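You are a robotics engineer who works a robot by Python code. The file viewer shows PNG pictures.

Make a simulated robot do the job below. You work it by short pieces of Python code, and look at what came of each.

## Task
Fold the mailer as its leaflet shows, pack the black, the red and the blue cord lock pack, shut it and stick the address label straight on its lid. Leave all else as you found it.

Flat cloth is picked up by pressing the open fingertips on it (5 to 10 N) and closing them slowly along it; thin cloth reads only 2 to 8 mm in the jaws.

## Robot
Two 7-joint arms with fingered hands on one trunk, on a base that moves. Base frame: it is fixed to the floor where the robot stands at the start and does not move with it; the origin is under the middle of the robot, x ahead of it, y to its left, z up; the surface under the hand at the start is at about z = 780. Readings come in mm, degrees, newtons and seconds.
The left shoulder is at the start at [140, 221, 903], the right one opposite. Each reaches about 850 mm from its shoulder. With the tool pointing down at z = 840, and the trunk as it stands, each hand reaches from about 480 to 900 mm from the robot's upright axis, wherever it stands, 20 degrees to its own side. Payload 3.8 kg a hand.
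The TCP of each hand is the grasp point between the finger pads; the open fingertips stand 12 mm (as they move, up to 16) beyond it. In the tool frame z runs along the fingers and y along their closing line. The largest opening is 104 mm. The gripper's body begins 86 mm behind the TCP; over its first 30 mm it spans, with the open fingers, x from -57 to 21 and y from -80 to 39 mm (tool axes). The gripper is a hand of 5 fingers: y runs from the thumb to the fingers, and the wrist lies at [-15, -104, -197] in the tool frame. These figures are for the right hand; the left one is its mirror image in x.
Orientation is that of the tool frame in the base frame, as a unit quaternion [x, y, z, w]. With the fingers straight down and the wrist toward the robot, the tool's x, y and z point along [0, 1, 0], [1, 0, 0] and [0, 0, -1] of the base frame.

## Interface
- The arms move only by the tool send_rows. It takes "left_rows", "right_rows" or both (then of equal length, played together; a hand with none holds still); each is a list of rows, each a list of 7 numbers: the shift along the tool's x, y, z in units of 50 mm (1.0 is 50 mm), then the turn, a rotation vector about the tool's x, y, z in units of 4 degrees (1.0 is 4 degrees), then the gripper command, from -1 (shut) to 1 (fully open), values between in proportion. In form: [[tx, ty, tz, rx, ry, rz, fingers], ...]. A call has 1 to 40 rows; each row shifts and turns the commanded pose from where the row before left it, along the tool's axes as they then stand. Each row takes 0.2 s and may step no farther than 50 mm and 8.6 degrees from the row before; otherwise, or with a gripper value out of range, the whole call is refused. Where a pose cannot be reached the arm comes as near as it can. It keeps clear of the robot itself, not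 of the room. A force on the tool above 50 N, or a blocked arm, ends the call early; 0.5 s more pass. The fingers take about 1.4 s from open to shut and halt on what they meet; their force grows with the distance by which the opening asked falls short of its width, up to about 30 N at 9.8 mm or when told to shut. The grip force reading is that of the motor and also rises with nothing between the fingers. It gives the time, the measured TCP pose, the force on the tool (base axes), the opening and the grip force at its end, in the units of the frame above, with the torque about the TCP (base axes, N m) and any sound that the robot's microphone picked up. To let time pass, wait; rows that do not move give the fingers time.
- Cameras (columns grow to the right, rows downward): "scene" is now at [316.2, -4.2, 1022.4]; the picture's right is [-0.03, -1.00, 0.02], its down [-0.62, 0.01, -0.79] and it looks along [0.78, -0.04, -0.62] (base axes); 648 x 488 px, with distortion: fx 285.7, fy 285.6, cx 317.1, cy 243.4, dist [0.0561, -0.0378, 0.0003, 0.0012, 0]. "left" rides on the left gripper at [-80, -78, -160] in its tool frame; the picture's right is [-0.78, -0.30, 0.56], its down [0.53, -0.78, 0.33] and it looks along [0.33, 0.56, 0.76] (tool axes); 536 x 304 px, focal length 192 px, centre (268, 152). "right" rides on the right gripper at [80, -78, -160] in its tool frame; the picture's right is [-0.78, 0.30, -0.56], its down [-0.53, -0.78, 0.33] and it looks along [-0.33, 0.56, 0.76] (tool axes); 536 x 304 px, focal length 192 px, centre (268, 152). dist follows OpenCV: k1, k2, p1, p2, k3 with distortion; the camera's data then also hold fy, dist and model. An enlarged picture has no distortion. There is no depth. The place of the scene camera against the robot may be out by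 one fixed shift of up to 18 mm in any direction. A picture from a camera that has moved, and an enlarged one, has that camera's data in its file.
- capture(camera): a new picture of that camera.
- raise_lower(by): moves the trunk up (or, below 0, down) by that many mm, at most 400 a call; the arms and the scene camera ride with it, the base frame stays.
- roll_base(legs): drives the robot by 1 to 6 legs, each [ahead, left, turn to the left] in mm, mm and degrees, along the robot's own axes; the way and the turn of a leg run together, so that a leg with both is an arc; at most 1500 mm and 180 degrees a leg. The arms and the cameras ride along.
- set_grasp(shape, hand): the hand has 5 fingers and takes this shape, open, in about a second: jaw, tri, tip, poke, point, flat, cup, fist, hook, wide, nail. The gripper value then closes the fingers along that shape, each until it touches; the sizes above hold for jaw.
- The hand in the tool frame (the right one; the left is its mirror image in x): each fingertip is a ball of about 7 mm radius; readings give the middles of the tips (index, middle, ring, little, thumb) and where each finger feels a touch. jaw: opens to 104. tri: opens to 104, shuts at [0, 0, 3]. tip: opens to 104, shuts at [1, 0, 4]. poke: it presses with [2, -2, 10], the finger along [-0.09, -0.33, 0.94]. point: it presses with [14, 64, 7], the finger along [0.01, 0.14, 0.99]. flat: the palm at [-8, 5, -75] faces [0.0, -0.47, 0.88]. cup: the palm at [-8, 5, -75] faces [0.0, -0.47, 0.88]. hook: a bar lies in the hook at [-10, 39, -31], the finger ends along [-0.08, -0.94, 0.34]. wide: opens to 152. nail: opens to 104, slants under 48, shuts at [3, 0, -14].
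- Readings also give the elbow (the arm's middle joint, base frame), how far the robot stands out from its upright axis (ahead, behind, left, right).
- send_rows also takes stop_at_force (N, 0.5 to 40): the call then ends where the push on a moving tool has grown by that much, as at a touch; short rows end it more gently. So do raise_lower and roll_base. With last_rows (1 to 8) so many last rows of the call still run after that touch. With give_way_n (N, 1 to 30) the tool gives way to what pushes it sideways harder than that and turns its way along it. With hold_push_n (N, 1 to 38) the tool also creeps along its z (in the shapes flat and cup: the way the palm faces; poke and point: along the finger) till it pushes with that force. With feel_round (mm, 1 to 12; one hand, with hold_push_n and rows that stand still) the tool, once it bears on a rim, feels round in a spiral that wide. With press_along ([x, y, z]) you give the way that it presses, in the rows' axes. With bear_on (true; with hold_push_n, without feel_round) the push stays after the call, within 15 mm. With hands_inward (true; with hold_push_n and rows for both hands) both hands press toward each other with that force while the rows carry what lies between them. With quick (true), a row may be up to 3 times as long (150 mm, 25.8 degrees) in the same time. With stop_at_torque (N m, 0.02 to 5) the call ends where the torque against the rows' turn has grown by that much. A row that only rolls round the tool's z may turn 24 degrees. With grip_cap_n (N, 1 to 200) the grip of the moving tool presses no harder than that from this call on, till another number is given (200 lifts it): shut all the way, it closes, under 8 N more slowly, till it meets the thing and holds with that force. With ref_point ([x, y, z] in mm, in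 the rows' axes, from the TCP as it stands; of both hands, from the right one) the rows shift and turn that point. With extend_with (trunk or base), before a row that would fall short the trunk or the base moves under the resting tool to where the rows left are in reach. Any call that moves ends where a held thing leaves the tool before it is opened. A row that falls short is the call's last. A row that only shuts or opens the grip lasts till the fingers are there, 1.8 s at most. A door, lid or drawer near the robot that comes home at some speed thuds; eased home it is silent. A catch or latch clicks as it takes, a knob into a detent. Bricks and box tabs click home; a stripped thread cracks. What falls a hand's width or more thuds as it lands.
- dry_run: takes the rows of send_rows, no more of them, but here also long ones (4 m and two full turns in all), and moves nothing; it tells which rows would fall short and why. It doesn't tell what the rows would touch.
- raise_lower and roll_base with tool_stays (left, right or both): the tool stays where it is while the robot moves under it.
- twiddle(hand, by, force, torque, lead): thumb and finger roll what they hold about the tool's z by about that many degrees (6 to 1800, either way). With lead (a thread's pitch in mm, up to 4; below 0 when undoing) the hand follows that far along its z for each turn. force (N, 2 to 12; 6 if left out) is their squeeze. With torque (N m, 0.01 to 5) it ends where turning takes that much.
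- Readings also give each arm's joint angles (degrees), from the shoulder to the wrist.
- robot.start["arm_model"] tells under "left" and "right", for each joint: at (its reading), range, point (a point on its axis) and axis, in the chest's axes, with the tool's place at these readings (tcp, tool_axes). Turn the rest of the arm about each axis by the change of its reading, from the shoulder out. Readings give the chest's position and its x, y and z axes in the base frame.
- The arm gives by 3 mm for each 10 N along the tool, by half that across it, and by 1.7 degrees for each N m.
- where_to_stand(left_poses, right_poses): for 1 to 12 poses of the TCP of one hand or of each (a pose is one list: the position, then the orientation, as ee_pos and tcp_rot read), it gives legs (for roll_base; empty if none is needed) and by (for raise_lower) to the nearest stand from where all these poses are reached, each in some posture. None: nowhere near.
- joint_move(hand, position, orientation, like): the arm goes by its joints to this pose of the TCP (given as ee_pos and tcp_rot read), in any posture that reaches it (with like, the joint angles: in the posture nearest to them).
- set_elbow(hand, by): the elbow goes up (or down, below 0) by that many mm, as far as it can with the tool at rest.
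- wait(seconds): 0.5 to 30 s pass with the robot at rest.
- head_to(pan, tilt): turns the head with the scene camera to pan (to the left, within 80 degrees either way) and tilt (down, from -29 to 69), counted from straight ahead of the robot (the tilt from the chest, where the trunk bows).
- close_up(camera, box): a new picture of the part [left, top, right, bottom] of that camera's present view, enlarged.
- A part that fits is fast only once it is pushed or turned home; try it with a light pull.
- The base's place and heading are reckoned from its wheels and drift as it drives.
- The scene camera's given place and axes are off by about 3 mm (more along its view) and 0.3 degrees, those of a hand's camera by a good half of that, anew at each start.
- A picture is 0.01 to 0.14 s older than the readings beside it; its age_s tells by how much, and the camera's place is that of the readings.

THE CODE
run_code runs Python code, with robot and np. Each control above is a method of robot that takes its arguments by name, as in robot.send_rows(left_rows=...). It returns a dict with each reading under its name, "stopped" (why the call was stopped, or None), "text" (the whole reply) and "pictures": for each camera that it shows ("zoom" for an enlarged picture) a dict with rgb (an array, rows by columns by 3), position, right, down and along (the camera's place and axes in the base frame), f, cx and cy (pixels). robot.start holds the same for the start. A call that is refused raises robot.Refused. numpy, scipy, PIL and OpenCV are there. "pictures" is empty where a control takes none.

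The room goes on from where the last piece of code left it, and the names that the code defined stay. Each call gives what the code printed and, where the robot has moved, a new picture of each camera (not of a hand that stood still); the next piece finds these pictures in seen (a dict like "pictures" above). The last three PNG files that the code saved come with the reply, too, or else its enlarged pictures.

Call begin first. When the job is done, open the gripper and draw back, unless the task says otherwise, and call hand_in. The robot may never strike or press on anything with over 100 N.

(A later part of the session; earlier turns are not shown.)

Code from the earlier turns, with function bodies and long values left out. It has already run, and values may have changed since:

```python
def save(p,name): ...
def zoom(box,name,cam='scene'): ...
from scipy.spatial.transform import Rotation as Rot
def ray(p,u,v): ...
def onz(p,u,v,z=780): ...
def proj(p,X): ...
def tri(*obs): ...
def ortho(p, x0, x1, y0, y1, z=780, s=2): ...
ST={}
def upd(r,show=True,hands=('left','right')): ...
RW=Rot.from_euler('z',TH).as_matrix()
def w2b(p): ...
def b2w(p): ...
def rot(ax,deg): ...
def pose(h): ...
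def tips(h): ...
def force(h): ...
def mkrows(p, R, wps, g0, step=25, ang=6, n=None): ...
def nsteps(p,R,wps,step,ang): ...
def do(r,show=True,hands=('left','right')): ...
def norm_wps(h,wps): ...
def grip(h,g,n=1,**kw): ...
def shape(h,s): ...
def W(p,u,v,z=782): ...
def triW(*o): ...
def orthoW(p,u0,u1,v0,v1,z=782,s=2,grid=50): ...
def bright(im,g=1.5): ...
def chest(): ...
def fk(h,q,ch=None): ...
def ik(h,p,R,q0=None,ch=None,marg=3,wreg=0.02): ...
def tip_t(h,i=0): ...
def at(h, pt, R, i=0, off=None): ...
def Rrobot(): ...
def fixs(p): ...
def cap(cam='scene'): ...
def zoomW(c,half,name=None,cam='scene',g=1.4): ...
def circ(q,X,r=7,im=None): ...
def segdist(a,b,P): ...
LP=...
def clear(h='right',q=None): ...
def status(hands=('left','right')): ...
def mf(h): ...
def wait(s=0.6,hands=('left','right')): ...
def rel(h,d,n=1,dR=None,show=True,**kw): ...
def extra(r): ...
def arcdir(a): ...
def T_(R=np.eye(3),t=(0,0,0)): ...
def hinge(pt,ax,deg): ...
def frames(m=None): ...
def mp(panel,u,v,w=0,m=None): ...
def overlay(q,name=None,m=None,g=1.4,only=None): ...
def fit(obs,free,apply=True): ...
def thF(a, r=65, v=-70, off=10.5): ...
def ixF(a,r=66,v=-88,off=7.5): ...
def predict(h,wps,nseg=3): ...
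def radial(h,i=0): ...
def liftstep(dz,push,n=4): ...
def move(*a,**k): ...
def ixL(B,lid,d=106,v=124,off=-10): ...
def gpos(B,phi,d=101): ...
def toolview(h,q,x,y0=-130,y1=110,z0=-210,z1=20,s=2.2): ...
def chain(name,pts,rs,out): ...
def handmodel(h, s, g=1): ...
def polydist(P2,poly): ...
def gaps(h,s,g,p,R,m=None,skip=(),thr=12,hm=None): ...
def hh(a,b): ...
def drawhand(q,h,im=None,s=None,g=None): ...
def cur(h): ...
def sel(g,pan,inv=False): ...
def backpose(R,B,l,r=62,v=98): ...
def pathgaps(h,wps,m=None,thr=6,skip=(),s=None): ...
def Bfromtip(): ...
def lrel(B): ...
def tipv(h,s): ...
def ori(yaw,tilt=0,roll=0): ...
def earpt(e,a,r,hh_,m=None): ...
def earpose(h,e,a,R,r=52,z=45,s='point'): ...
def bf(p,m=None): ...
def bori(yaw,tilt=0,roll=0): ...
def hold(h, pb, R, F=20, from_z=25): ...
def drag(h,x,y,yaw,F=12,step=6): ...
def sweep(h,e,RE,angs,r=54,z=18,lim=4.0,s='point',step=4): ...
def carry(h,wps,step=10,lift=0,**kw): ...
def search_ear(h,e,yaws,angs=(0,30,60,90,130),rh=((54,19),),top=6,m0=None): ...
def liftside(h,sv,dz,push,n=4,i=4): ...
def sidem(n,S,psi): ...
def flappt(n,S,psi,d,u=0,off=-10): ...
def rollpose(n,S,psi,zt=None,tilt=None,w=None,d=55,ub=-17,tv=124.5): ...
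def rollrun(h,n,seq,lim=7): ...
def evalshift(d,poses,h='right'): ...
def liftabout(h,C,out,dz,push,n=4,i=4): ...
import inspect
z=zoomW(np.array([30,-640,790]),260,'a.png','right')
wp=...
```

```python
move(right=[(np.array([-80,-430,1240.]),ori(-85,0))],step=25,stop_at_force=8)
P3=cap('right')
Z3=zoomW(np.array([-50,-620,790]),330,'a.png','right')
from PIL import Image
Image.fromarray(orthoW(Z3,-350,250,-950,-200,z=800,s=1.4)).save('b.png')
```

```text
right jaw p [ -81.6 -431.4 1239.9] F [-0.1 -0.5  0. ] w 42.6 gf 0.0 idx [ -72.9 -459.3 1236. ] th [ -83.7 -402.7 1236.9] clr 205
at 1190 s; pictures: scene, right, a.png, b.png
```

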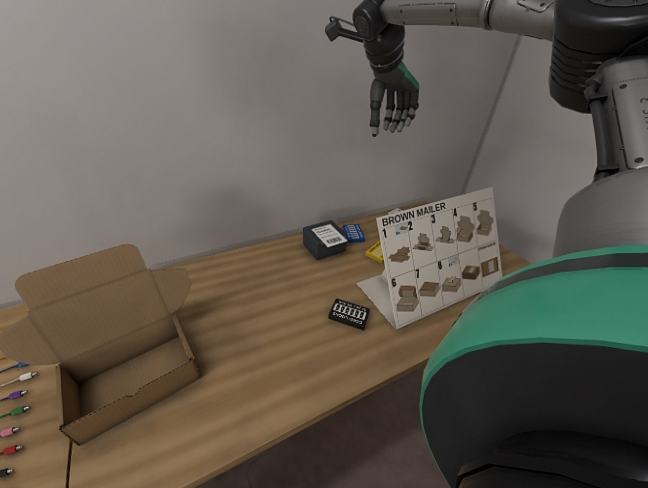

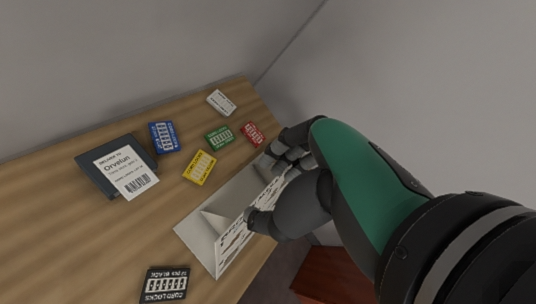

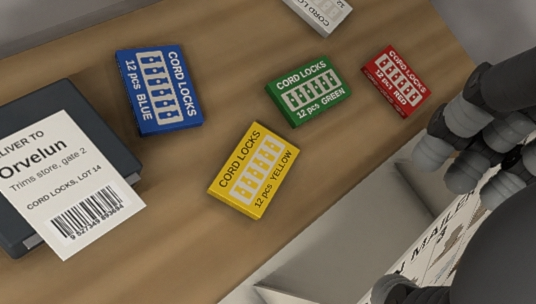

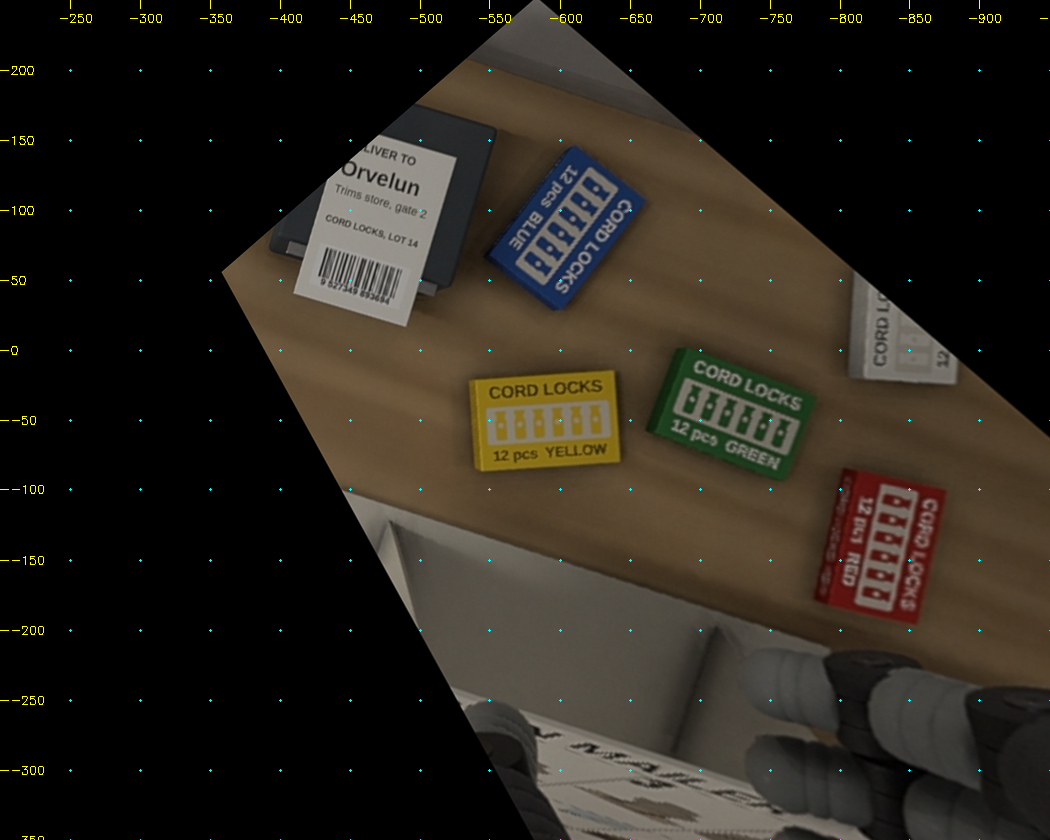

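```python
print(ST['stands out'],ST['robot x, y, heading'])
Zr3=zoomW(np.array([-140,-835,795]),90,'a.png','right')
Zb3=zoomW(np.array([87,-606,795]),90,'b.png','right')
wp=[(np.array([-200,-430,1240.]),ori(-140,0))]
print(predict('right',wp)); move(right=wp,step=25,dry=True)
```

```text
[613.0, 392.0, 386.0, 710.0] [-64.0, 312.9, 32.3]
(198, 0, array([ -17.9,  128.1,    3.9,   65.7,   98.6, -108.1,  118.8]))
every row is in reach
right fingertips at the last pose, as now bent (base frame): [[571.0, -76.0, 1235.0], [554.0, -70.0, 1235.0], [538.0, -65.0, 1239.0], [523.0, -62.0, 1251.0], [583.0, -20.0, 1236.0]]
at 1190 s; pictures: scene, a.png, b.png
```

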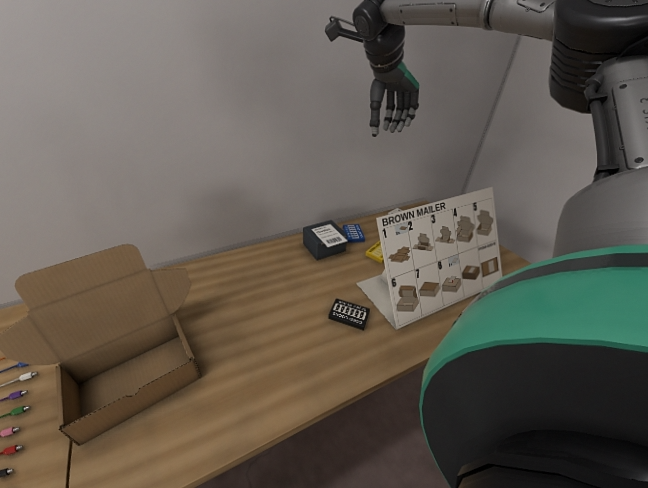

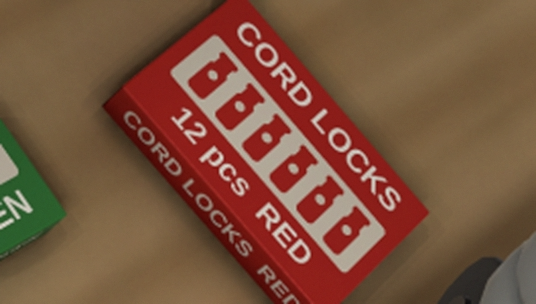

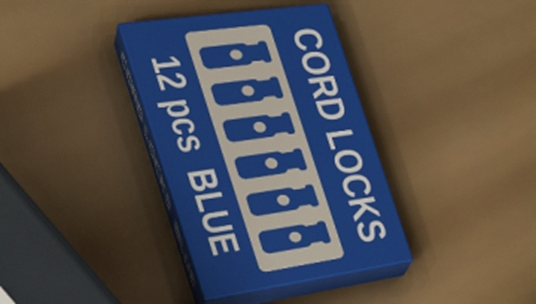

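```python
Zr3w=zoomW(np.array([-140,-835,795]),130,'a.png','right')
Zb3w=zoomW(np.array([87,-606,795]),120,'b.png','right')
Zl3=zoomW(np.array([100,-470,840]),140,'c.png','right')
move(right=wp,step=25,stop_at_force=8)
P4=cap('right')
```

```text
right jaw p [-199.1 -429.8 1240.4] F [-1.  -0.9  0.6] w 42.6 gf 0.0 idx [-216.9 -452.9 1236.3] th [-176.7 -411.6 1237.6] clr 204
at 1195 s; pictures: scene, right, a.png, b.png, c.png
```

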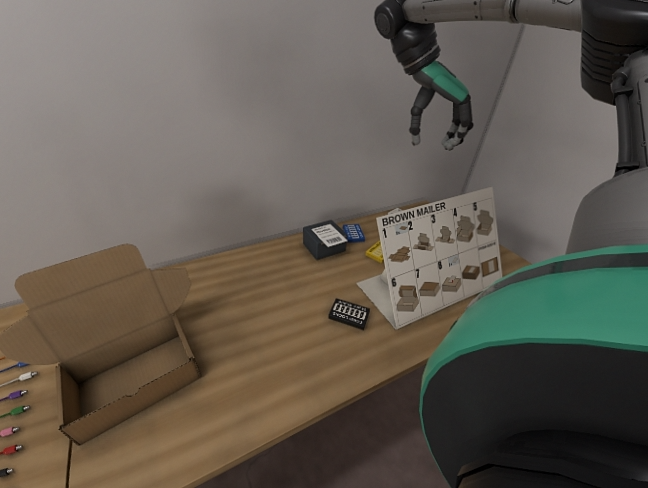

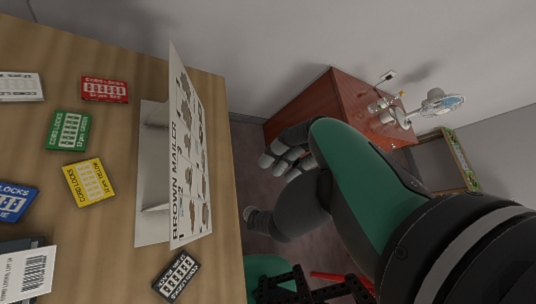

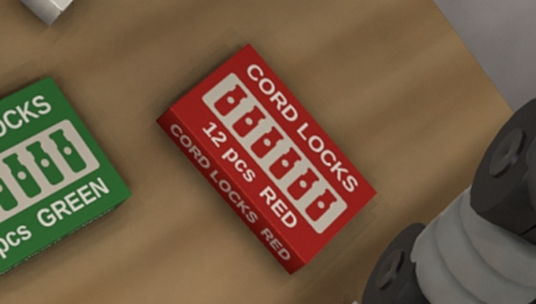

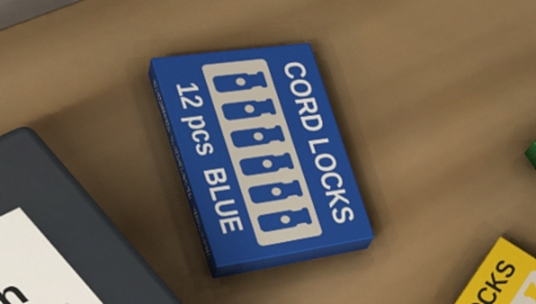

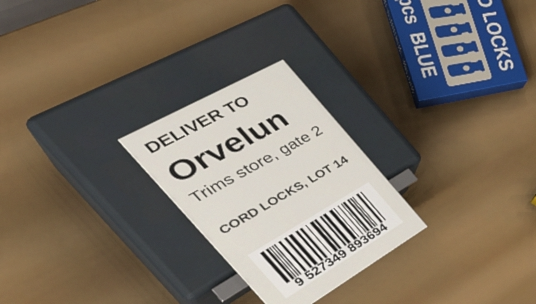

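```python
def packfit(pic,top,bot):
    # bot: list of (index in top, pixel)
    hs=[]
    for i,px in bot:
        b=W(pic,*px,780); hs.append(min((np.linalg.norm(W(pic,*top[i],z)[:2]-b[:2]),z) for z in np.arange(785,830,0.5))[::-1])
    z=np.mean([h[0] for h in hs]); P=np.array([W(pic,*t,z) for t in top])
    print('h',np.round(hs,1).tolist(),'\n',np.round(P,1).tolist(),'\n centre',np.round(P.mean(0),1),'sides',[round(np.linalg.norm(P[i]-P[(i+1)%4]),1) for i in range(4)],'dirs',[round(np.degrees(np.arctan2(*(P[(i+1)%4]-P[i])[1::-1])),1) for i in range(4)])
    return P
PR=packfit(Zr3w,[(276,44),(376,194),(304,264),(170,107)],[(3,(157,119)),(2,(291,274))])
PB=packfit(Zb3w,[(151,59),(309,43),(373,237),(218,266)],[(3,(213,278)),(2,(368,247))])
print('cabinet floor',W(P4,262,125,0),W(P4,268,148,0),'top?',[W(P4,333,66,z) for z in (700,800,900)])
print('table corner',W(P4,225,77,780),W(P4,243,300,780),W(P4,0,15,780))
print('leaflet base',W(P4,140,100,782),W(P4,135,247,782))
Zk4=zoomW(np.array([-150,-285,795]),110,'a.png','right')
Image.fromarray(orthoW(P4,-1500,200,-2000,200,z=0,s=0.4,grid=200)).save('b.png')
Zf=zoomW(np.array([-170,-600,900]),380,'c.png','right')
```

```text
h [[794.0, 0.1], [793.0, 0.5]] 
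 [[-113.8, -893.5, 793.5], [-199.5, -859.2, 793.5], [-184.2, -795.2, 793.5], [-87.4, -818.2, 793.5]] 
 centre [-146.2 -841.5  793.5] sides [np.float64(92.3), np.float64(65.8), np.float64(99.4), np.float64(79.7)] dirs [np.float64(158.2), np.float64(76.5), np.float64(-13.4), np.float64(-109.3)]
h [[796.5, 0.2], [793.0, 0.5]] 
 [[147.3, -611.8, 794.8], [107.7, -663.9, 794.8], [29.1, -602.8, 794.8], [68.7, -551.8, 794.8]] 
 centre [  88.2 -607.6  794.8] sides [np.float64(65.5), np.float64(99.5), np.float64(64.6), np.float64(98.9)] dirs [np.float64(-127.3), np.float64(142.2), np.float64(52.2), np.float64(-37.3)]
cabinet floor [-1322.   -904.8     0. ] [-1272.9  -667.2     0. ] top? [array([-1704.6, -1050.6,   700. ]), array([-1474.3,  -963.8,   800. ]), array([-1243.9,  -877. ,   900. ])]
table corner [-554.8 -889.   780. ] [-288.2 -131.7  780. ] [    8.  -1067.2   780. ]
leaflet base [-218.3 -807.   782. ] [ -93.1 -409.2  782. ]
at 1195 s; pictures: a.png, b.png, c.png
```

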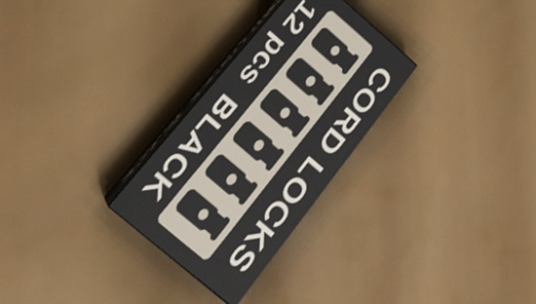

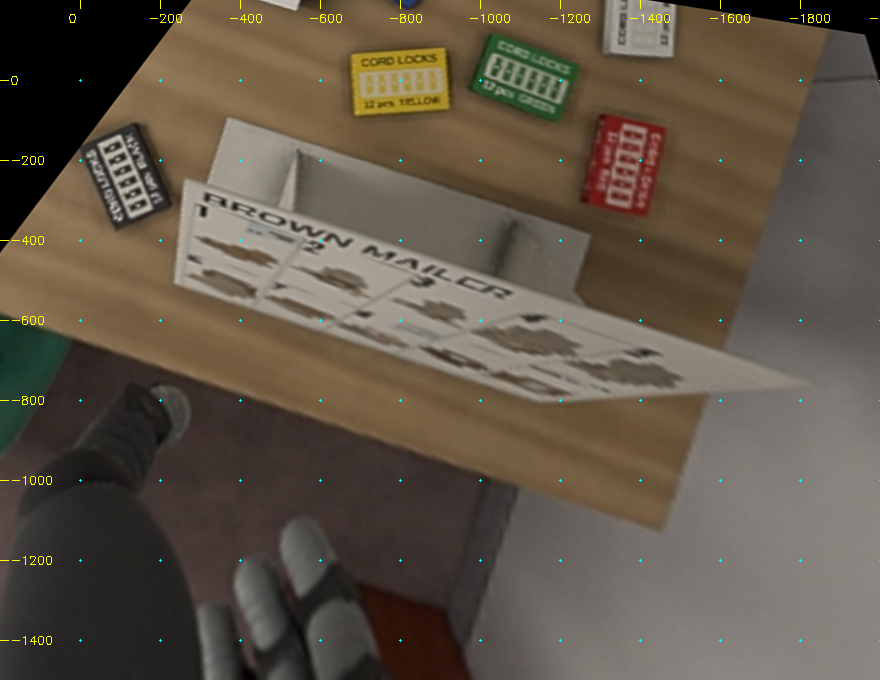

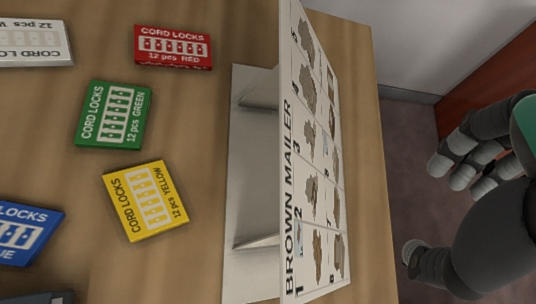

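```python
PR=packfit(Zr3w,[(247,44),(376,194),(304,264),(170,107)],[(3,(157,119)),(2,(291,274))])
print(LP.min(0),LP.max(0), LP[:3], LP[-3:])
for h in ('left','right'):
    print(h,np.round(fk(h,ST[h+'_joint angles'])[2]))
print(chest())
move(right=[(np.array([-100,-250,1250.]),ori(-30,0))],step=25,stop_at_force=8)
```

```text
h [[794.0, 0.1], [793.0, 0.5]] 
 [[-101.4, -880.8, 793.5], [-199.5, -859.2, 793.5], [-184.2, -795.2, 793.5], [-87.4, -818.2, 793.5]] 
 centre [-143.1 -838.4  793.5] sides [np.float64(100.4), np.float64(65.8), np.float64(99.4), np.float64(64.1)] dirs [np.float64(167.6), np.float64(76.5), np.float64(-13.4), np.float64(-102.6)]
[-397.2 -778.2  784.2] [-130.2 -343.5 1052.4] [[-268.3 -343.5  784.2]
 [-259.1 -346.   802.1]
 [-249.9 -348.5  820. ]] [[-277.6 -773.3 1016.6]
 [-268.4 -775.7 1034.5]
 [-259.2 -778.2 1052.4]]
left [[-531.  365. 1267.]
 [-532.  434. 1267.]
 [-451.  466. 1252.]
 [-253.  522. 1237.]
 [-169.  487. 1296.]
 [ -40.  383. 1446.]
 [ -25.  353. 1402.]]
right [[-530.   61. 1267.]
 [-530.   -8. 1267.]
 [-511.  -77. 1318.]
 [-439. -236. 1429.]
 [-344. -287. 1445.]
 [-131. -351. 1439.]
 [-156. -372. 1395.]]
(array([-570.3,  213. , 1268.6]), array([[ 1., -0.,  0.],
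       [ 0.,  1.,  0.],
       [-0.,  0.,  1.]]))
  right jaw p [ -99.8 -250.  1248.3] F [-0.2 -0.1  0.3] w 42.6 gf 0.1 idx [ -72.1 -259.2 1244.3] th [-124.4 -235.  1245.3] clr 239
at 1204 s; pictures: scene, right
```

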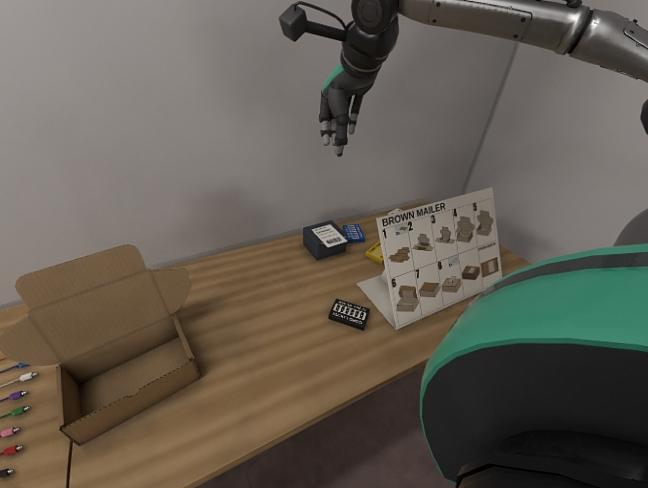

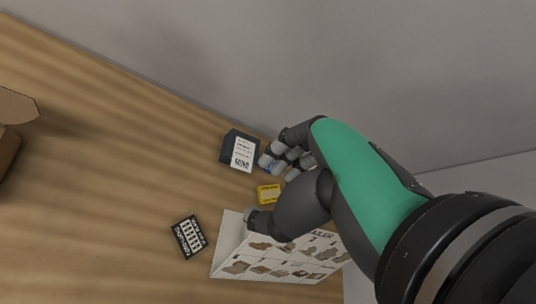

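```python
Zk5=zoomW(np.array([-153,-286,795]),130,'a.png','right')
Image.fromarray(bright(orthoW(Zk5,-240,-70,-380,-200,z=794,s=4,grid=20))).save('b.png')
TR=[]
def rec():
    cp,C=chest(); TR.append((round(cp[2],1),round(cp[0]+548,1),round(float(np.degrees(np.arcsin(-C[2,0]))),1))); print(TR[-1],ST['trunk travel left (down, up)'],ST['stands out'])
rec()
move(right=[(np.array([-100,-200,1250.]),ori(-30,0))],step=25,stop_at_force=8,show=False)
for k in range(3):
    do(robot.raise_lower(by=-60),False); rec()
status(); print(clear('right'))
```

```text
(np.float64(1269.2), np.float64(-21.6), 2.2) [-339.0, 117.0] [613.0, 392.0, 386.0, 560.0]
(np.float64(1207.0), np.float64(-7.7), 4.9) [-279.0, 177.0] [613.0, 392.0, 367.0, 566.0]
(np.float64(1146.5), np.float64(11.3), 8.5) [-219.0, 237.0] [612.0, 392.0, 361.0, 574.0]
(np.float64(1081.7), np.float64(34.0), 13.2) [-159.0, 297.0] [612.0, 392.0, 363.0, 579.0]
  left tri p [  -3.8  282.1 1071.4] F [ 0.9 -0.6  0.3] w 51.4 gf 0.0 idx [   3.6  248.1 1067.9] th [ -18.9  313.  1068. ] 
  right jaw p [ -99.2 -201.1 1072.2] F [ 0.2 -0.5 -0.5] w 42.6 gf 0.1 idx [ -71.5 -210.1 1068.2] th [-123.9 -186.2 1069.4] clr 149
{'upper': 278, 'fore': 232, 'hand': 149, 'elbow': array([-462., -296., 1129.])}
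at 1210 s; pictures: scene, right, left, a.png, b.png
```

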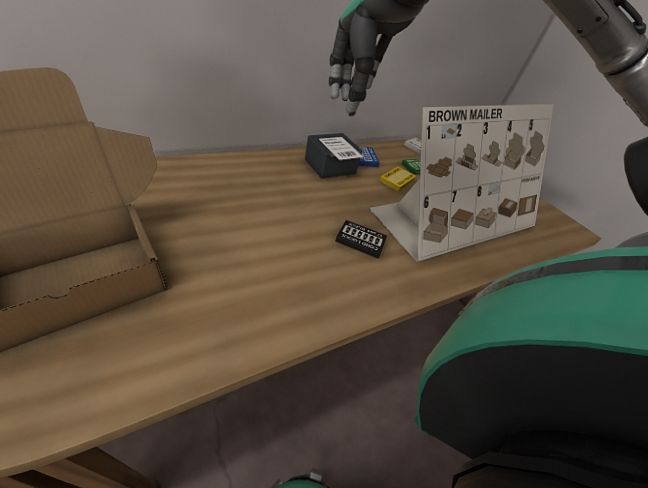

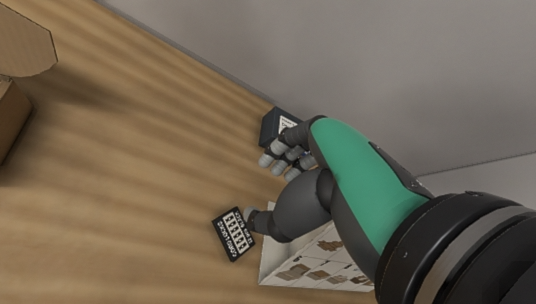

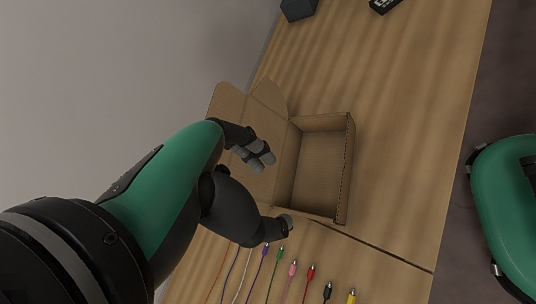

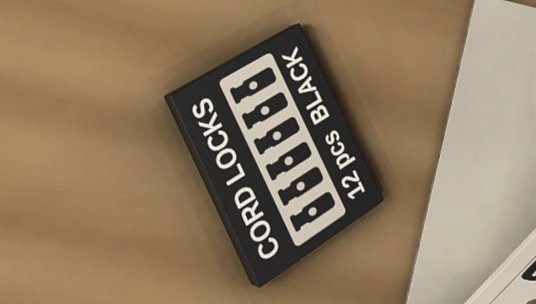

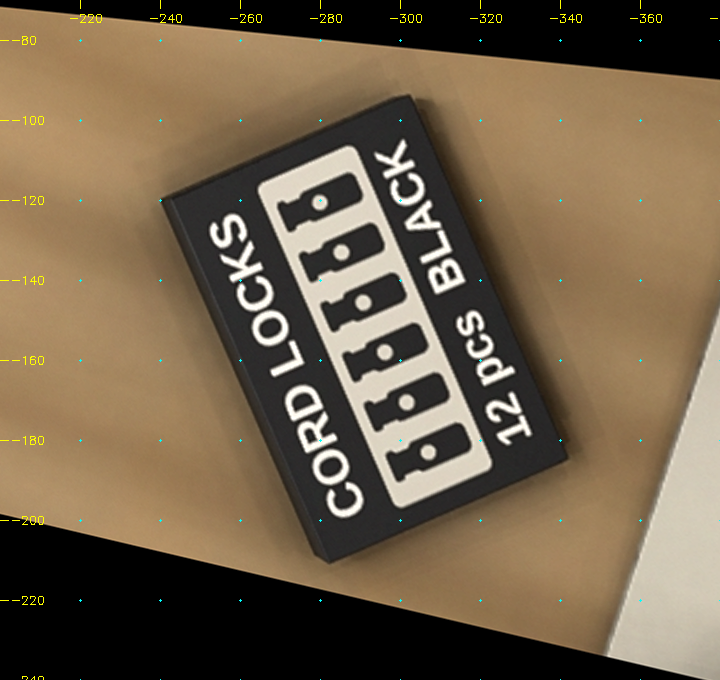

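```python
Rk=ori(-66.4); ck=np.array([-152.3,-292.3,0])+Rk@np.array([6,0,0]); g88=88/52-1
wp=[(np.array([ck[0]+20,ck[1]+60,980]),Rk,g88),(np.array([ck[0],ck[1],840]),Rk,g88)]
print(predict('right',wp+[(np.array([ck[0],ck[1],793]),Rk,g88)]))
move(right=wp,step=25,dry=True)
```

```text
(42, 0, array([ 36.1, 106.9, -46.6, 124.4,  50.6, -69. , 107.9]))
every row is in reach
right fingertips at the last pose, as now bent (base frame): [[571.0, 90.0, 834.0], [561.0, 76.0, 834.0], [552.0, 62.0, 838.0], [545.0, 48.0, 849.0], [520.0, 117.0, 835.0]]
at 1210 s; pictures: scene
```

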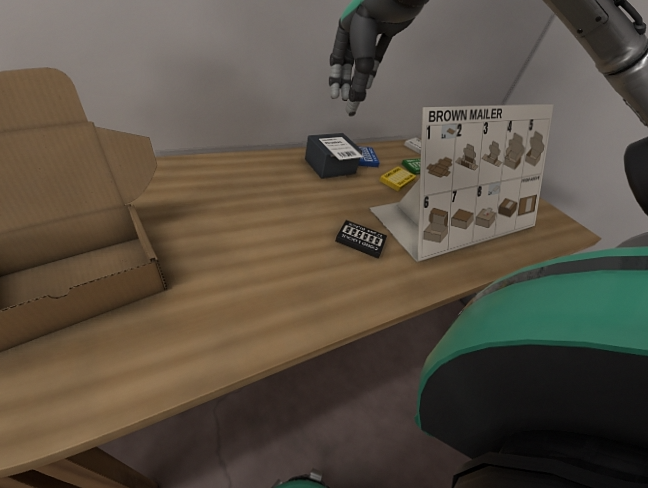

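```python
def handleaf(h,s,g,p,R):
    names,P,r=handmodel(h,s,g); X=P@R.T+p
    d=np.linalg.norm(X[:,None]-LP[None],axis=2).min(1)-r; return round(d.min()),names[d.argmin()]
print([handleaf('right','jaw',g88,np.array([ck[0],ck[1],z]),Rk) for z in (793,840,900,980)])
move(right=wp[:1],step=25,stop_at_force=5); print(clear('right'))
move(right=[(np.array([ck[0],ck[1],825]),Rk,g88)],step=15,stop_at_force=4); print(clear('right'))
z=zoomW(np.array([-153,-292,800]),110,'a.png','right')
z2=zoomW(np.array([-153,-292,850]),170,'b.png','scene')
```

```text
[(37, np.str_('l')), (25, np.str_('l')), (12, np.str_('l')), (11, np.str_('l'))]
  right jaw p [-126.6 -229.3  977.5] F [ 0.1  0.2 -0.1] w 85.8 gf 0.0 idx [-100.3 -273.3  973.2] th [-148.1 -182.2  974. ] clr 100
{'upper': 226, 'fore': 191, 'hand': 100, 'elbow': array([-443., -300., 1055.])}
  right jaw p [-146.9 -289.5  825.3] F [-0.4  0.  -0.2] w 85.8 gf 0.0 idx [-120.8 -333.5  820.7] th [-168.2 -242.3  822.1] clr 45
{'upper': 240, 'fore': 123, 'hand': 45, 'elbow': array([-513., -268.,  940.])}
at 1222 s; pictures: scene, right, a.png, b.png
```

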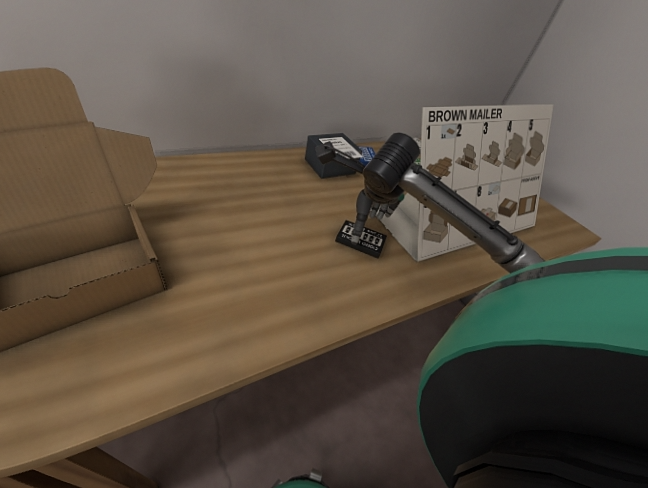

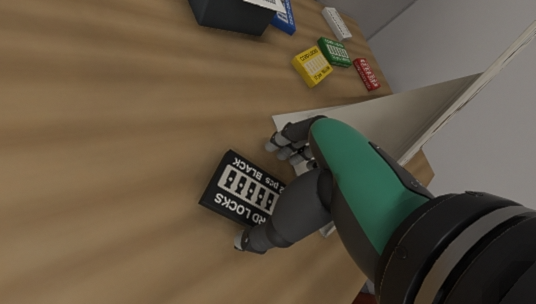

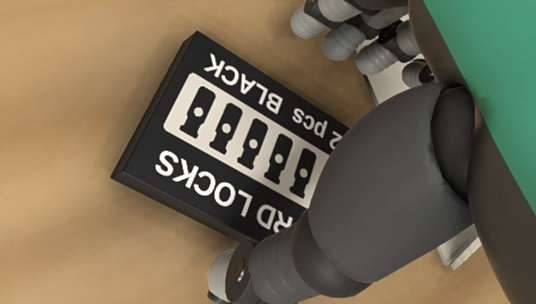

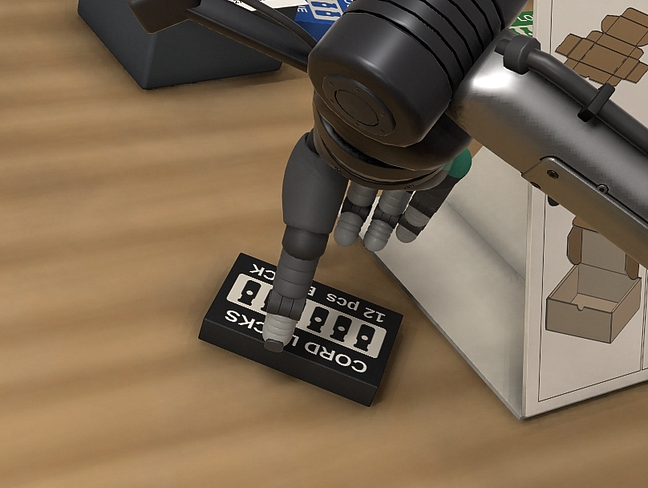

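```python
print([np.round(W(z,*px,794),1) for px in [(197,31),(122,169)]], np.round(W(z,111,177,780),1))
r=move(right=[(np.array([ck[0],ck[1],797]),Rk,g88)],step=5,stop_at_force=3)
r=move(right=[(np.array([ck[0],ck[1],789]),Rk,g88)],step=1.5,stop_at_force=2.5)
print(np.round(tips('right'),1))
```

```text
[array([ -95.2, -303.6,  794. ]), array([-120.4, -244.4,  794. ])] [-121.2 -243.7  780. ]
  right jaw p [-147.  -289.6  796.9] F [0.2 0.7 0.5] w 85.8 gf 0.0 idx [-120.7 -333.6  792.1] th [-168.4 -242.5  793.9] clr 50
STOPPED: stopped in row 6 (right hand): the force on the tool changed by as much as was asked; the commanded pose now lies on the row's line, as far along as the tool go
  right jaw p [-147.8 -290.2  793.5] F [-0.7  0.3  1.3] w 85.8 gf 0.1 idx [-121.6 -334.2  789.3] th [-169.1 -243.   789.9] clr 52
[[-121.6 -334.2  789.3]
 [-138.1 -340.6  789.6]
 [-153.  -348.8  793.9]
 [-166.6 -351.   808.3]
 [-169.1 -243.   789.9]]
at 1225 s; pictures: scene, right
```

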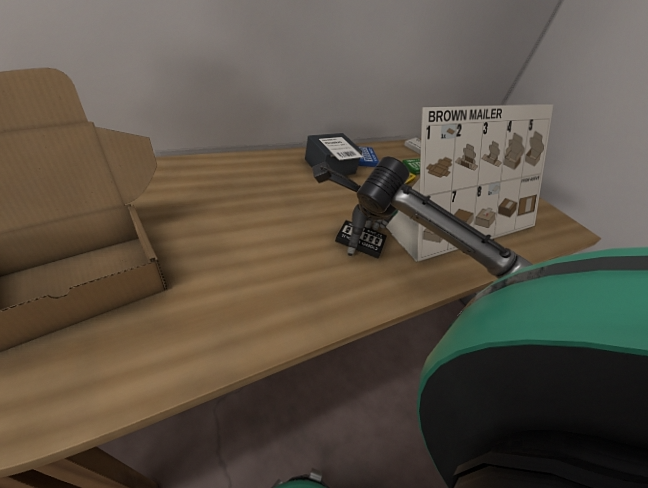

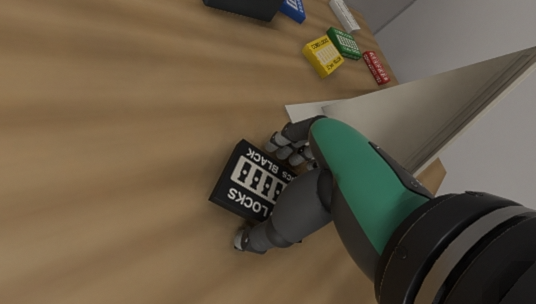

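```python
QUIET=set()
rel('right',[0,0,0.7],1,show=False)
grip('right',-0.2,3,grip_cap_n=10)
rel('right',[8,18,40],6,stop_at_force=6)
z=zoomW(pose('right')[0],110,'a.png','right')
```

```text
touch right m W[-135.8 -342.7  782.5]
  touch right i W[-127.6 -318.9  788.3] m W[-141.3 -324.5  786.7] r W[-158.5 -330.2  791.1] t W[-159.1 -260.3  788.6]
  right jaw p [-146.2 -289.7  791.9] F [ 0.6  0.4 -0.8] w 60.6 gf 9.7 idx [-125.7 -322.6  787.7] th [-161.6 -256.1  788.9] clr 52
  touch right i W[-119.7 -300.2  828.1] m W[-135.3 -307.   829.1] r W[-151.3 -313.9  831.4] t W[-152.1 -243.3  829.4]
  right jaw p [-138.9 -272.5  832.6] F [-0.3 -0.3  0.5] w 60.6 gf 10.1 idx [-118.2 -305.3  828.2] th [-154.2 -236.9  829.6] clr 62
at 1229 s; pictures: scene, right, a.png
```

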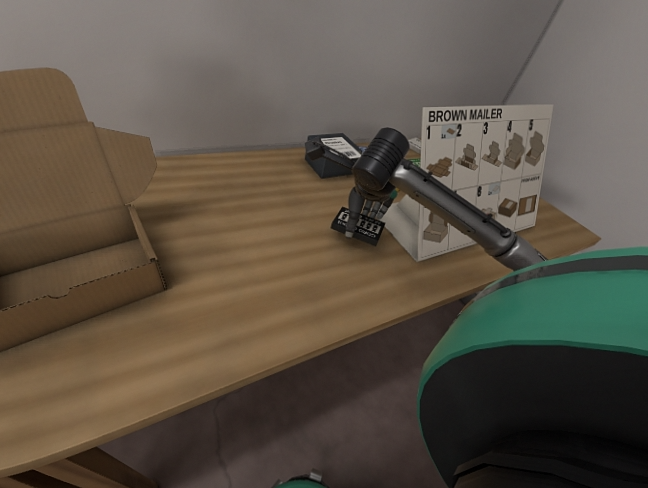

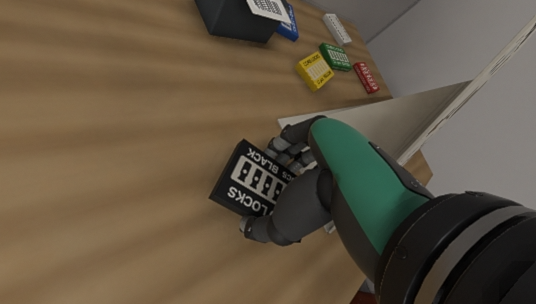

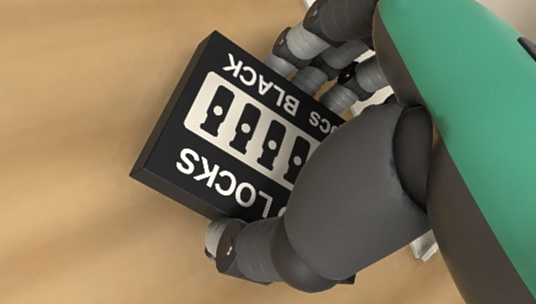

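```python
QUIET={'left','right'}
rel('right',[25,70,50],6,stop_at_force=6)
p,R=pose('left'); move(left=[(np.array([-130,430,1050.]),ori(-20))],step=25,stop_at_force=6)
do(robot.head_to(pan=-10,tilt=28),False)
for yaw in (0,90):
    Rp=bori(yaw); pp=bf([-2,0,12])+Rp@np.array([6,0,0])
    wp=[(np.array([-60,-100,950.]),bori(yaw/2-20)),(pp+[-15,0,140],Rp),(pp+[0,0,90],Rp),(pp,Rp)]
    print(yaw,pp,predict('right',wp),pathgaps('right',[(a,b,0.17) for a,b in wp],thr=15),gaps('right','jaw',0.5,pp,Rp,thr=15))
z=zoomW(bf([0,0,60]),190,'a.png','scene'); overlay(z,'b.png')
```

```text
right jaw p [-113.2 -202.4  881. ] F [-0.2 -0.3 -0.4] w 60.0 gf 9.9 idx [ -92.6 -235.2  876.7] th [-128.5 -166.8  877.9] clr 128
  left tri p [-131.1  430.6 1051. ] F [-0.7  0.6 -0.2] w 51.4 gf 0.1 idx [-102.5  410.8 1047.6] th [-163.2  443.  1047.5] 
0 [ 48.9 188.2 794. ] (165, 38.9, array([-63. , 144. ,  61.5, 106.9,  51.8, -51.8,  96.2])) {'i_tip/base': 1.0, 'm_tip/base': 1.0, 'r_tip/base': 5.0, 't_tip/base': 1.5, 'i_tip/table': 3.0, 'm_tip/table': 3.0, 'r_tip/table': 7.0, 't_tip/table': 3.5, 'i/base': 8.2, 'm/base': 8.2, 'r/base': 12.2, 't/base': 12.2, 'i/table': 10.2, 'm/table': 10.2, 'r/table': 14.2, 't/table': 14.2} {'i/base': 8.2, 'i_tip/base': 1.0, 'm/base': 8.2, 'm_tip/base': 1.0, 'r/base': 12.2, 'r_tip/base': 5.0, 't/base': 12.2, 't_tip/base': 1.5, 't/F': 10.1, 't_tip/F': 12.9, 'm/B': 11.9, 'i/table': 10.2, 'i_tip/table': 3.0, 'm/table': 10.2, 'm_tip/table': 3.0, 'r/table': 14.2, 'r_tip/table': 7.0, 't/table': 14.2, 't_tip/table': 3.5}
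90 [ 42.1 183.1 794. ] (147, 27.0, array([-63. , 144. ,  57.9,  89.7, 134.3, -31.1, -54.8])) {'i_tip/base': 1.0, 'm_tip/base': 1.0, 'r_tip/base': 5.0, 't_tip/base': 1.5, 'i_tip/table': 3.0, 'm_tip/table': 3.0, 'r_tip/table': 7.0, 't_tip/table': 3.5, 'i/base': 8.2, 'm/base': 8.2, 'r/base': 12.2, 't/base': 12.2, 'i/table': 10.2, 'm/table': 10.2, 'r/table': 14.2, 't/table': 14.2} {'i/base': 8.2, 'i_tip/base': 1.0, 'm/base': 8.2, 'm_tip/base': 1.0, 'r/base': 12.2, 'r_tip/base': 5.0, 't/base': 12.2, 't_tip/base': 1.5, 'i/table': 10.2, 'i_tip/table': 3.0, 'm/table': 10.2, 'm_tip/table': 3.0, 'r/table': 14.2, 'r_tip/table': 7.0, 't/table': 14.2, 't_tip/table': 3.5}
at 1243 s; pictures: scene, right, left, a.png, b.png
```

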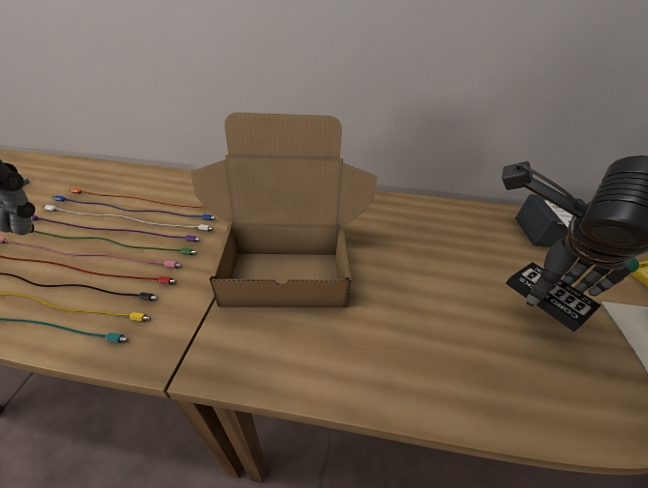

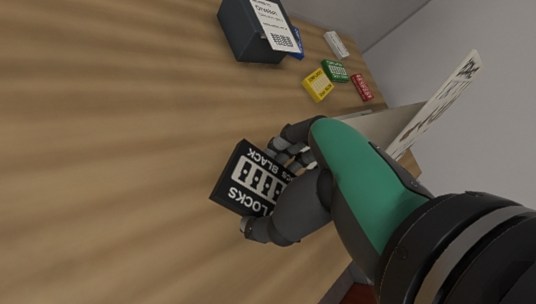

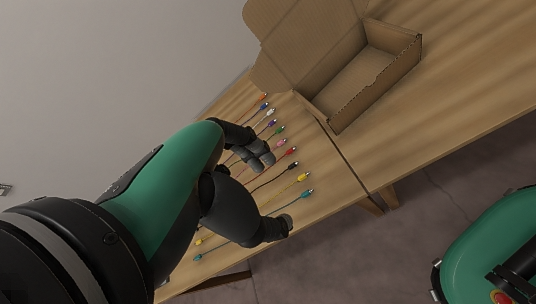

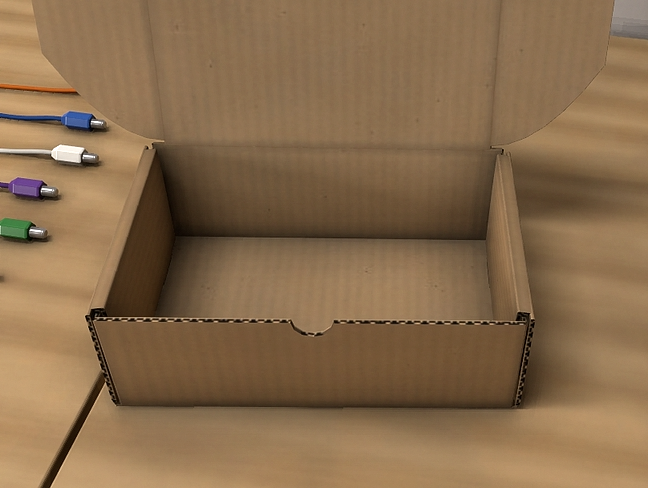

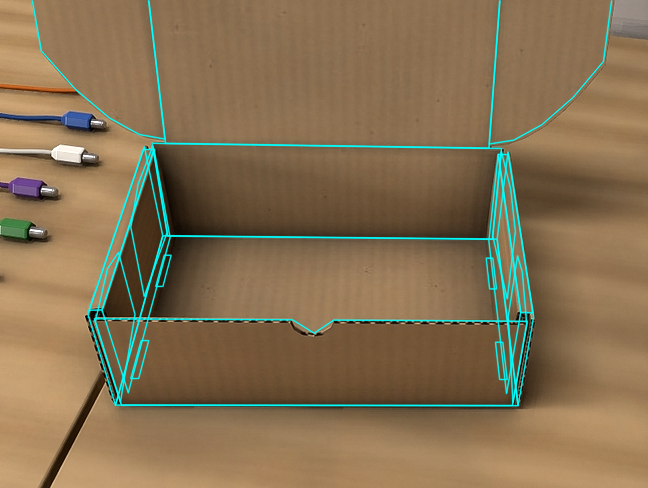

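```python
yaw=0
Rp=bori(yaw); pp=bf([-1,0,12])+Rp@np.array([6,0,0])
wp=[(np.array([-60,-100,950.]),bori(yaw/2-20)),(pp+[-25,0,140],Rp),(pp+[0,0,95],Rp),(pp,Rp)]
move(right=wp,step=25,dry=True)
print(ST['right_joint angles'])
```

```text
right hand would fall short: row 18, 19, 20, 21, 22, 25 (row 18: joint 1, 2 at its end (1 is at the shoulder); short by 11.0 mm and 1.0 degrees; another posture of the arm reaches the last pose; with extend_with the robot looks for a place from which the rows are in reach)
right fingertips at the last pose, as now bent (base frame): [[490.0, 630.0, 791.0], [497.0, 615.0, 791.0], [505.0, 599.0, 794.0], [507.0, 584.0, 807.0], [423.0, 593.0, 792.0]]
[6.4, 94.9, 6.2, 128.9, 57.6, -96.5, 105.1]
at 1243 s; pictures: scene
```

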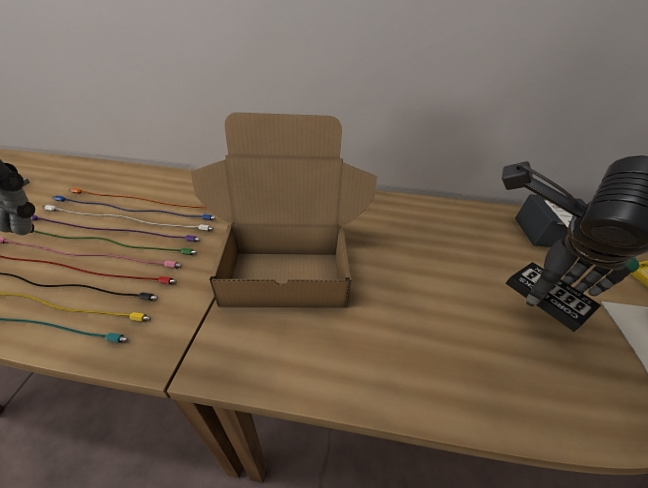

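```python
move(right=[(np.array([-80,-100,950.]),bori(-20))],step=25,stop_at_force=6)
print(ST['right_joint angles'],b2w(ST['right_elbow']))
for dq in ([60,40,-50,100,70,-70,0],):
    for p_,R_ in [pose('right'),(pp,Rp)]:
        q,e1,e2=ik('right',p_,R_,dq); print(np.round(q),e1,e2,np.round(fk('right',q)[2][3]))
do(robot.set_elbow(hand='right',by=-120))
print(ST['right_joint angles'],b2w(ST['right_elbow']))
move(right=wp[1:],step=25,dry=True)
```

```text
right jaw p [ -79.5 -100.5  951.2] F [ 0.6  0.1 -0.9] w 60.2 gf 10.5 idx [ -43.  -113.6  947. ] th [-112.8  -83.2  948.2] clr 234
[1.6, 108.6, 21.7, 131.7, 72.8, -76.5, 80.7] [-424.2 -282.5 1170.8]
[ 64.  77. -33. 132.  58. -99.  70.] 0.0 0.0 [-394. -288. 1039.]
[ 66.  18. -58.  93.  20. -91.  62.] 0.0 0.0 [-239.  -74.  911.]
  >> right hand out of reach, approached as far as the arm can: row 1
  left tri p [-129.8  429.9 1049.5] F [ 0.5 -0.3 -1.8] w 51.5 gf 0.1 idx [-101.3  410.1 1045.7] th [-162.   442.4 1046.4] 
  right jaw p [ -79.5 -100.2  948.5] F [ 0.4  0.2 -2.9] w 59.7 gf 9.9 idx [ -43.1 -113.3  944.1] th [-111.9  -81.2  944.9] clr 208
[-42.0, 98.0, 70.0, 131.8, 66.6, -89.0, 76.0] [-409.8 -292.8 1098.3]
right hand would fall short: row 12, 13, 14, 15, 16, 19, 20 (row 12: joint 1, 2 at its end (1 is at the shoulder); short by 9.0 mm and 1.0 degrees; another posture of the arm reaches the last pose; with extend_with the robot looks for a place from which the rows are in reach)
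right fingertips at the last pose, as now bent (base frame): [[488.0, 630.0, 794.0], [495.0, 615.0, 794.0], [502.0, 599.0, 798.0], [505.0, 585.0, 810.0], [422.0, 595.0, 794.0]]
at 1251 s; pictures: scene, right
```

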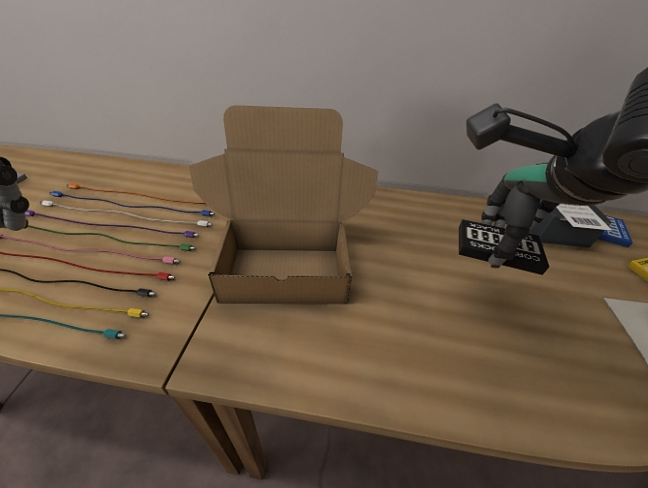

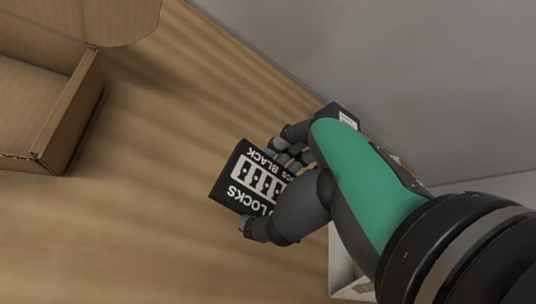

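```python
q0=np.array(ST['right_joint angles']); pt=np.array([-60,-60,985.]); Rt=bori(-10)
q1,e1,e2=ik('right',pt,Rt,[70,55,-45,120,55,-90,70]); print(np.round(q1),e1,e2)
for t in np.linspace(0,1,9):
    q=q0+(q1-q0)*t; p_,R_,pts=fk('right',q); print(np.round(p_),np.round(np.degrees(np.arccos(-R_[2,2]))),clear('right',q))
def quatb(R): return [float(x) for x in Rot.from_matrix(RW@R).as_quat()]
print(quatb(pose('right')[1]),ST['right_tcp_rot'],w2b(pose('right')[0]),ST['right_ee_pos'])
```

```text
[  77.   67.  -39.  127.   61. -103.   62.] 0.0 0.0
[ -81. -100.  950.] 0.0 {'upper': 222, 'fore': 208, 'hand': 234, 'elbow': array([-411., -293., 1099.])}
[ -88. -133.  957.] 1.0 {'upper': 234, 'fore': 210, 'hand': 201, 'elbow': array([-431., -297., 1093.])}
[ -94. -155.  959.] 0.0 {'upper': 238, 'fore': 206, 'hand': 178, 'elbow': array([-444., -300., 1079.])}
[ -97. -163.  957.] 2.0 {'upper': 233, 'fore': 199, 'hand': 167, 'elbow': array([-448., -300., 1060.])}
[ -95. -159.  954.] 4.0 {'upper': 220, 'fore': 192, 'hand': 170, 'elbow': array([-443., -298., 1041.])}
[ -88. -143.  954.] 5.0 {'upper': 201, 'fore': 184, 'hand': 186, 'elbow': array([-427., -294., 1025.])}
[ -79. -118.  959.] 6.0 {'upper': 179, 'fore': 175, 'hand': 211, 'elbow': array([-404., -288., 1017.])}
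[-68. -89. 969.] 4.0 {'upper': 159, 'fore': 163, 'hand': 243, 'elbow': array([-376., -280., 1018.])}
[-60. -60. 985.] 0.0 {'upper': 147, 'fore': 152, 'hand': 277, 'elbow': array([-347., -270., 1031.])}
[0.6837398864503974, 0.7297223934339033, -0.000999619717032745, 0.001999239434065489] [0.684, 0.73, -0.001, 0.002] [499.9 295.  948.5] [499.9, 295.0, 948.5]
at 1251 s; pictures: none, as the robot has not moved
```

```python
def jmove(h,p,R,like=None):
    k={} if like is None else dict(like=[float(x) for x in like])
    return do(robot.joint_move(hand=h,position=[float(x) for x in w2b(p)],orientation=quatb(R),**k))
jmove('right',pt,Rt,q1)
print(ST['right_joint angles'],b2w(ST['right_elbow']))
move(right=wp[1:],step=25,dry=True)
print(predict('right',wp[1:]))
```

```text
left tri p [-130.9  431.2 1050.3] F [-0.3  0.7  0. ] w 51.5 gf 0.0 idx [-102.4  411.4 1046.5] th [-163.1  443.6 1047.1] 
  right jaw p [-61.5 -60.2 985.1] F [ 0.8  0.2 -0.5] w 59.9 gf 9.9 idx [-23.3 -65.1 981.5] th [-97.6 -49.7 981.5] clr 147
[74.4, 67.0, -37.1, 127.3, 60.2, -103.0, 62.0] [-348.6 -269.5 1025.7]
every row is in reach
right fingertips at the last pose, as now bent (base frame): [[489.0, 631.0, 789.0], [497.0, 615.0, 789.0], [504.0, 599.0, 793.0], [506.0, 585.0, 805.0], [423.0, 592.0, 791.0]]
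(126, 0, array([ 75.4,  22.3, -69.6,  93. ,  29.5, -87. ,  70. ]))
at 1255 s; pictures: scene, right
```

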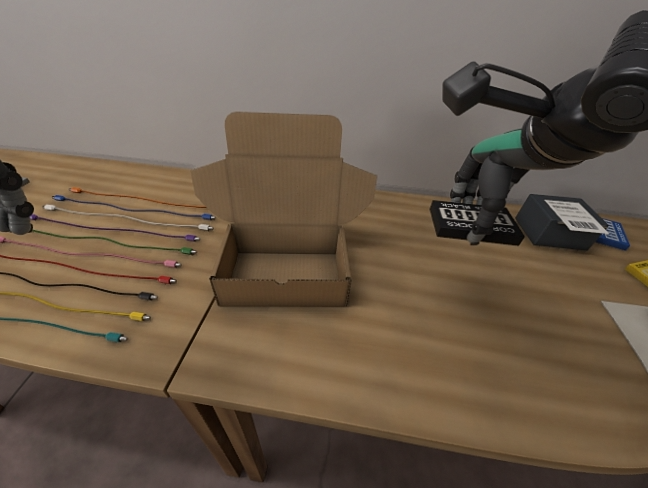

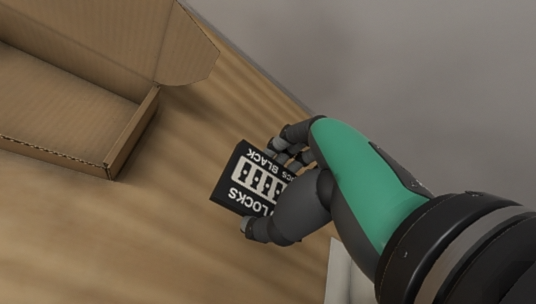

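```python
print(pathgaps('right',[(a,b,0.17) for a,b in wp[1:3]],thr=20))
move(right=wp[1:3],step=20,stop_at_force=5)
print(ST['right_joint angles'],b2w(ST['right_elbow']))
z=zoomW(bf([0,0,60]),150,'a.png','right'); overlay(z,'b.png')
```

```text
{}
  right jaw p [ 51.2 189.1 888. ] F [0.9 0.1 0. ] w 59.9 gf 9.4 idx [ 89.5 189.8 883.9] th [ 13.7 194.3 885.3] clr 219
[85.0, 21.9, -66.1, 94.8, 38.3, -95.5, 67.7] [-202.3  -90.3  998. ]
at 1268 s; pictures: scene, right, a.png, b.png
```

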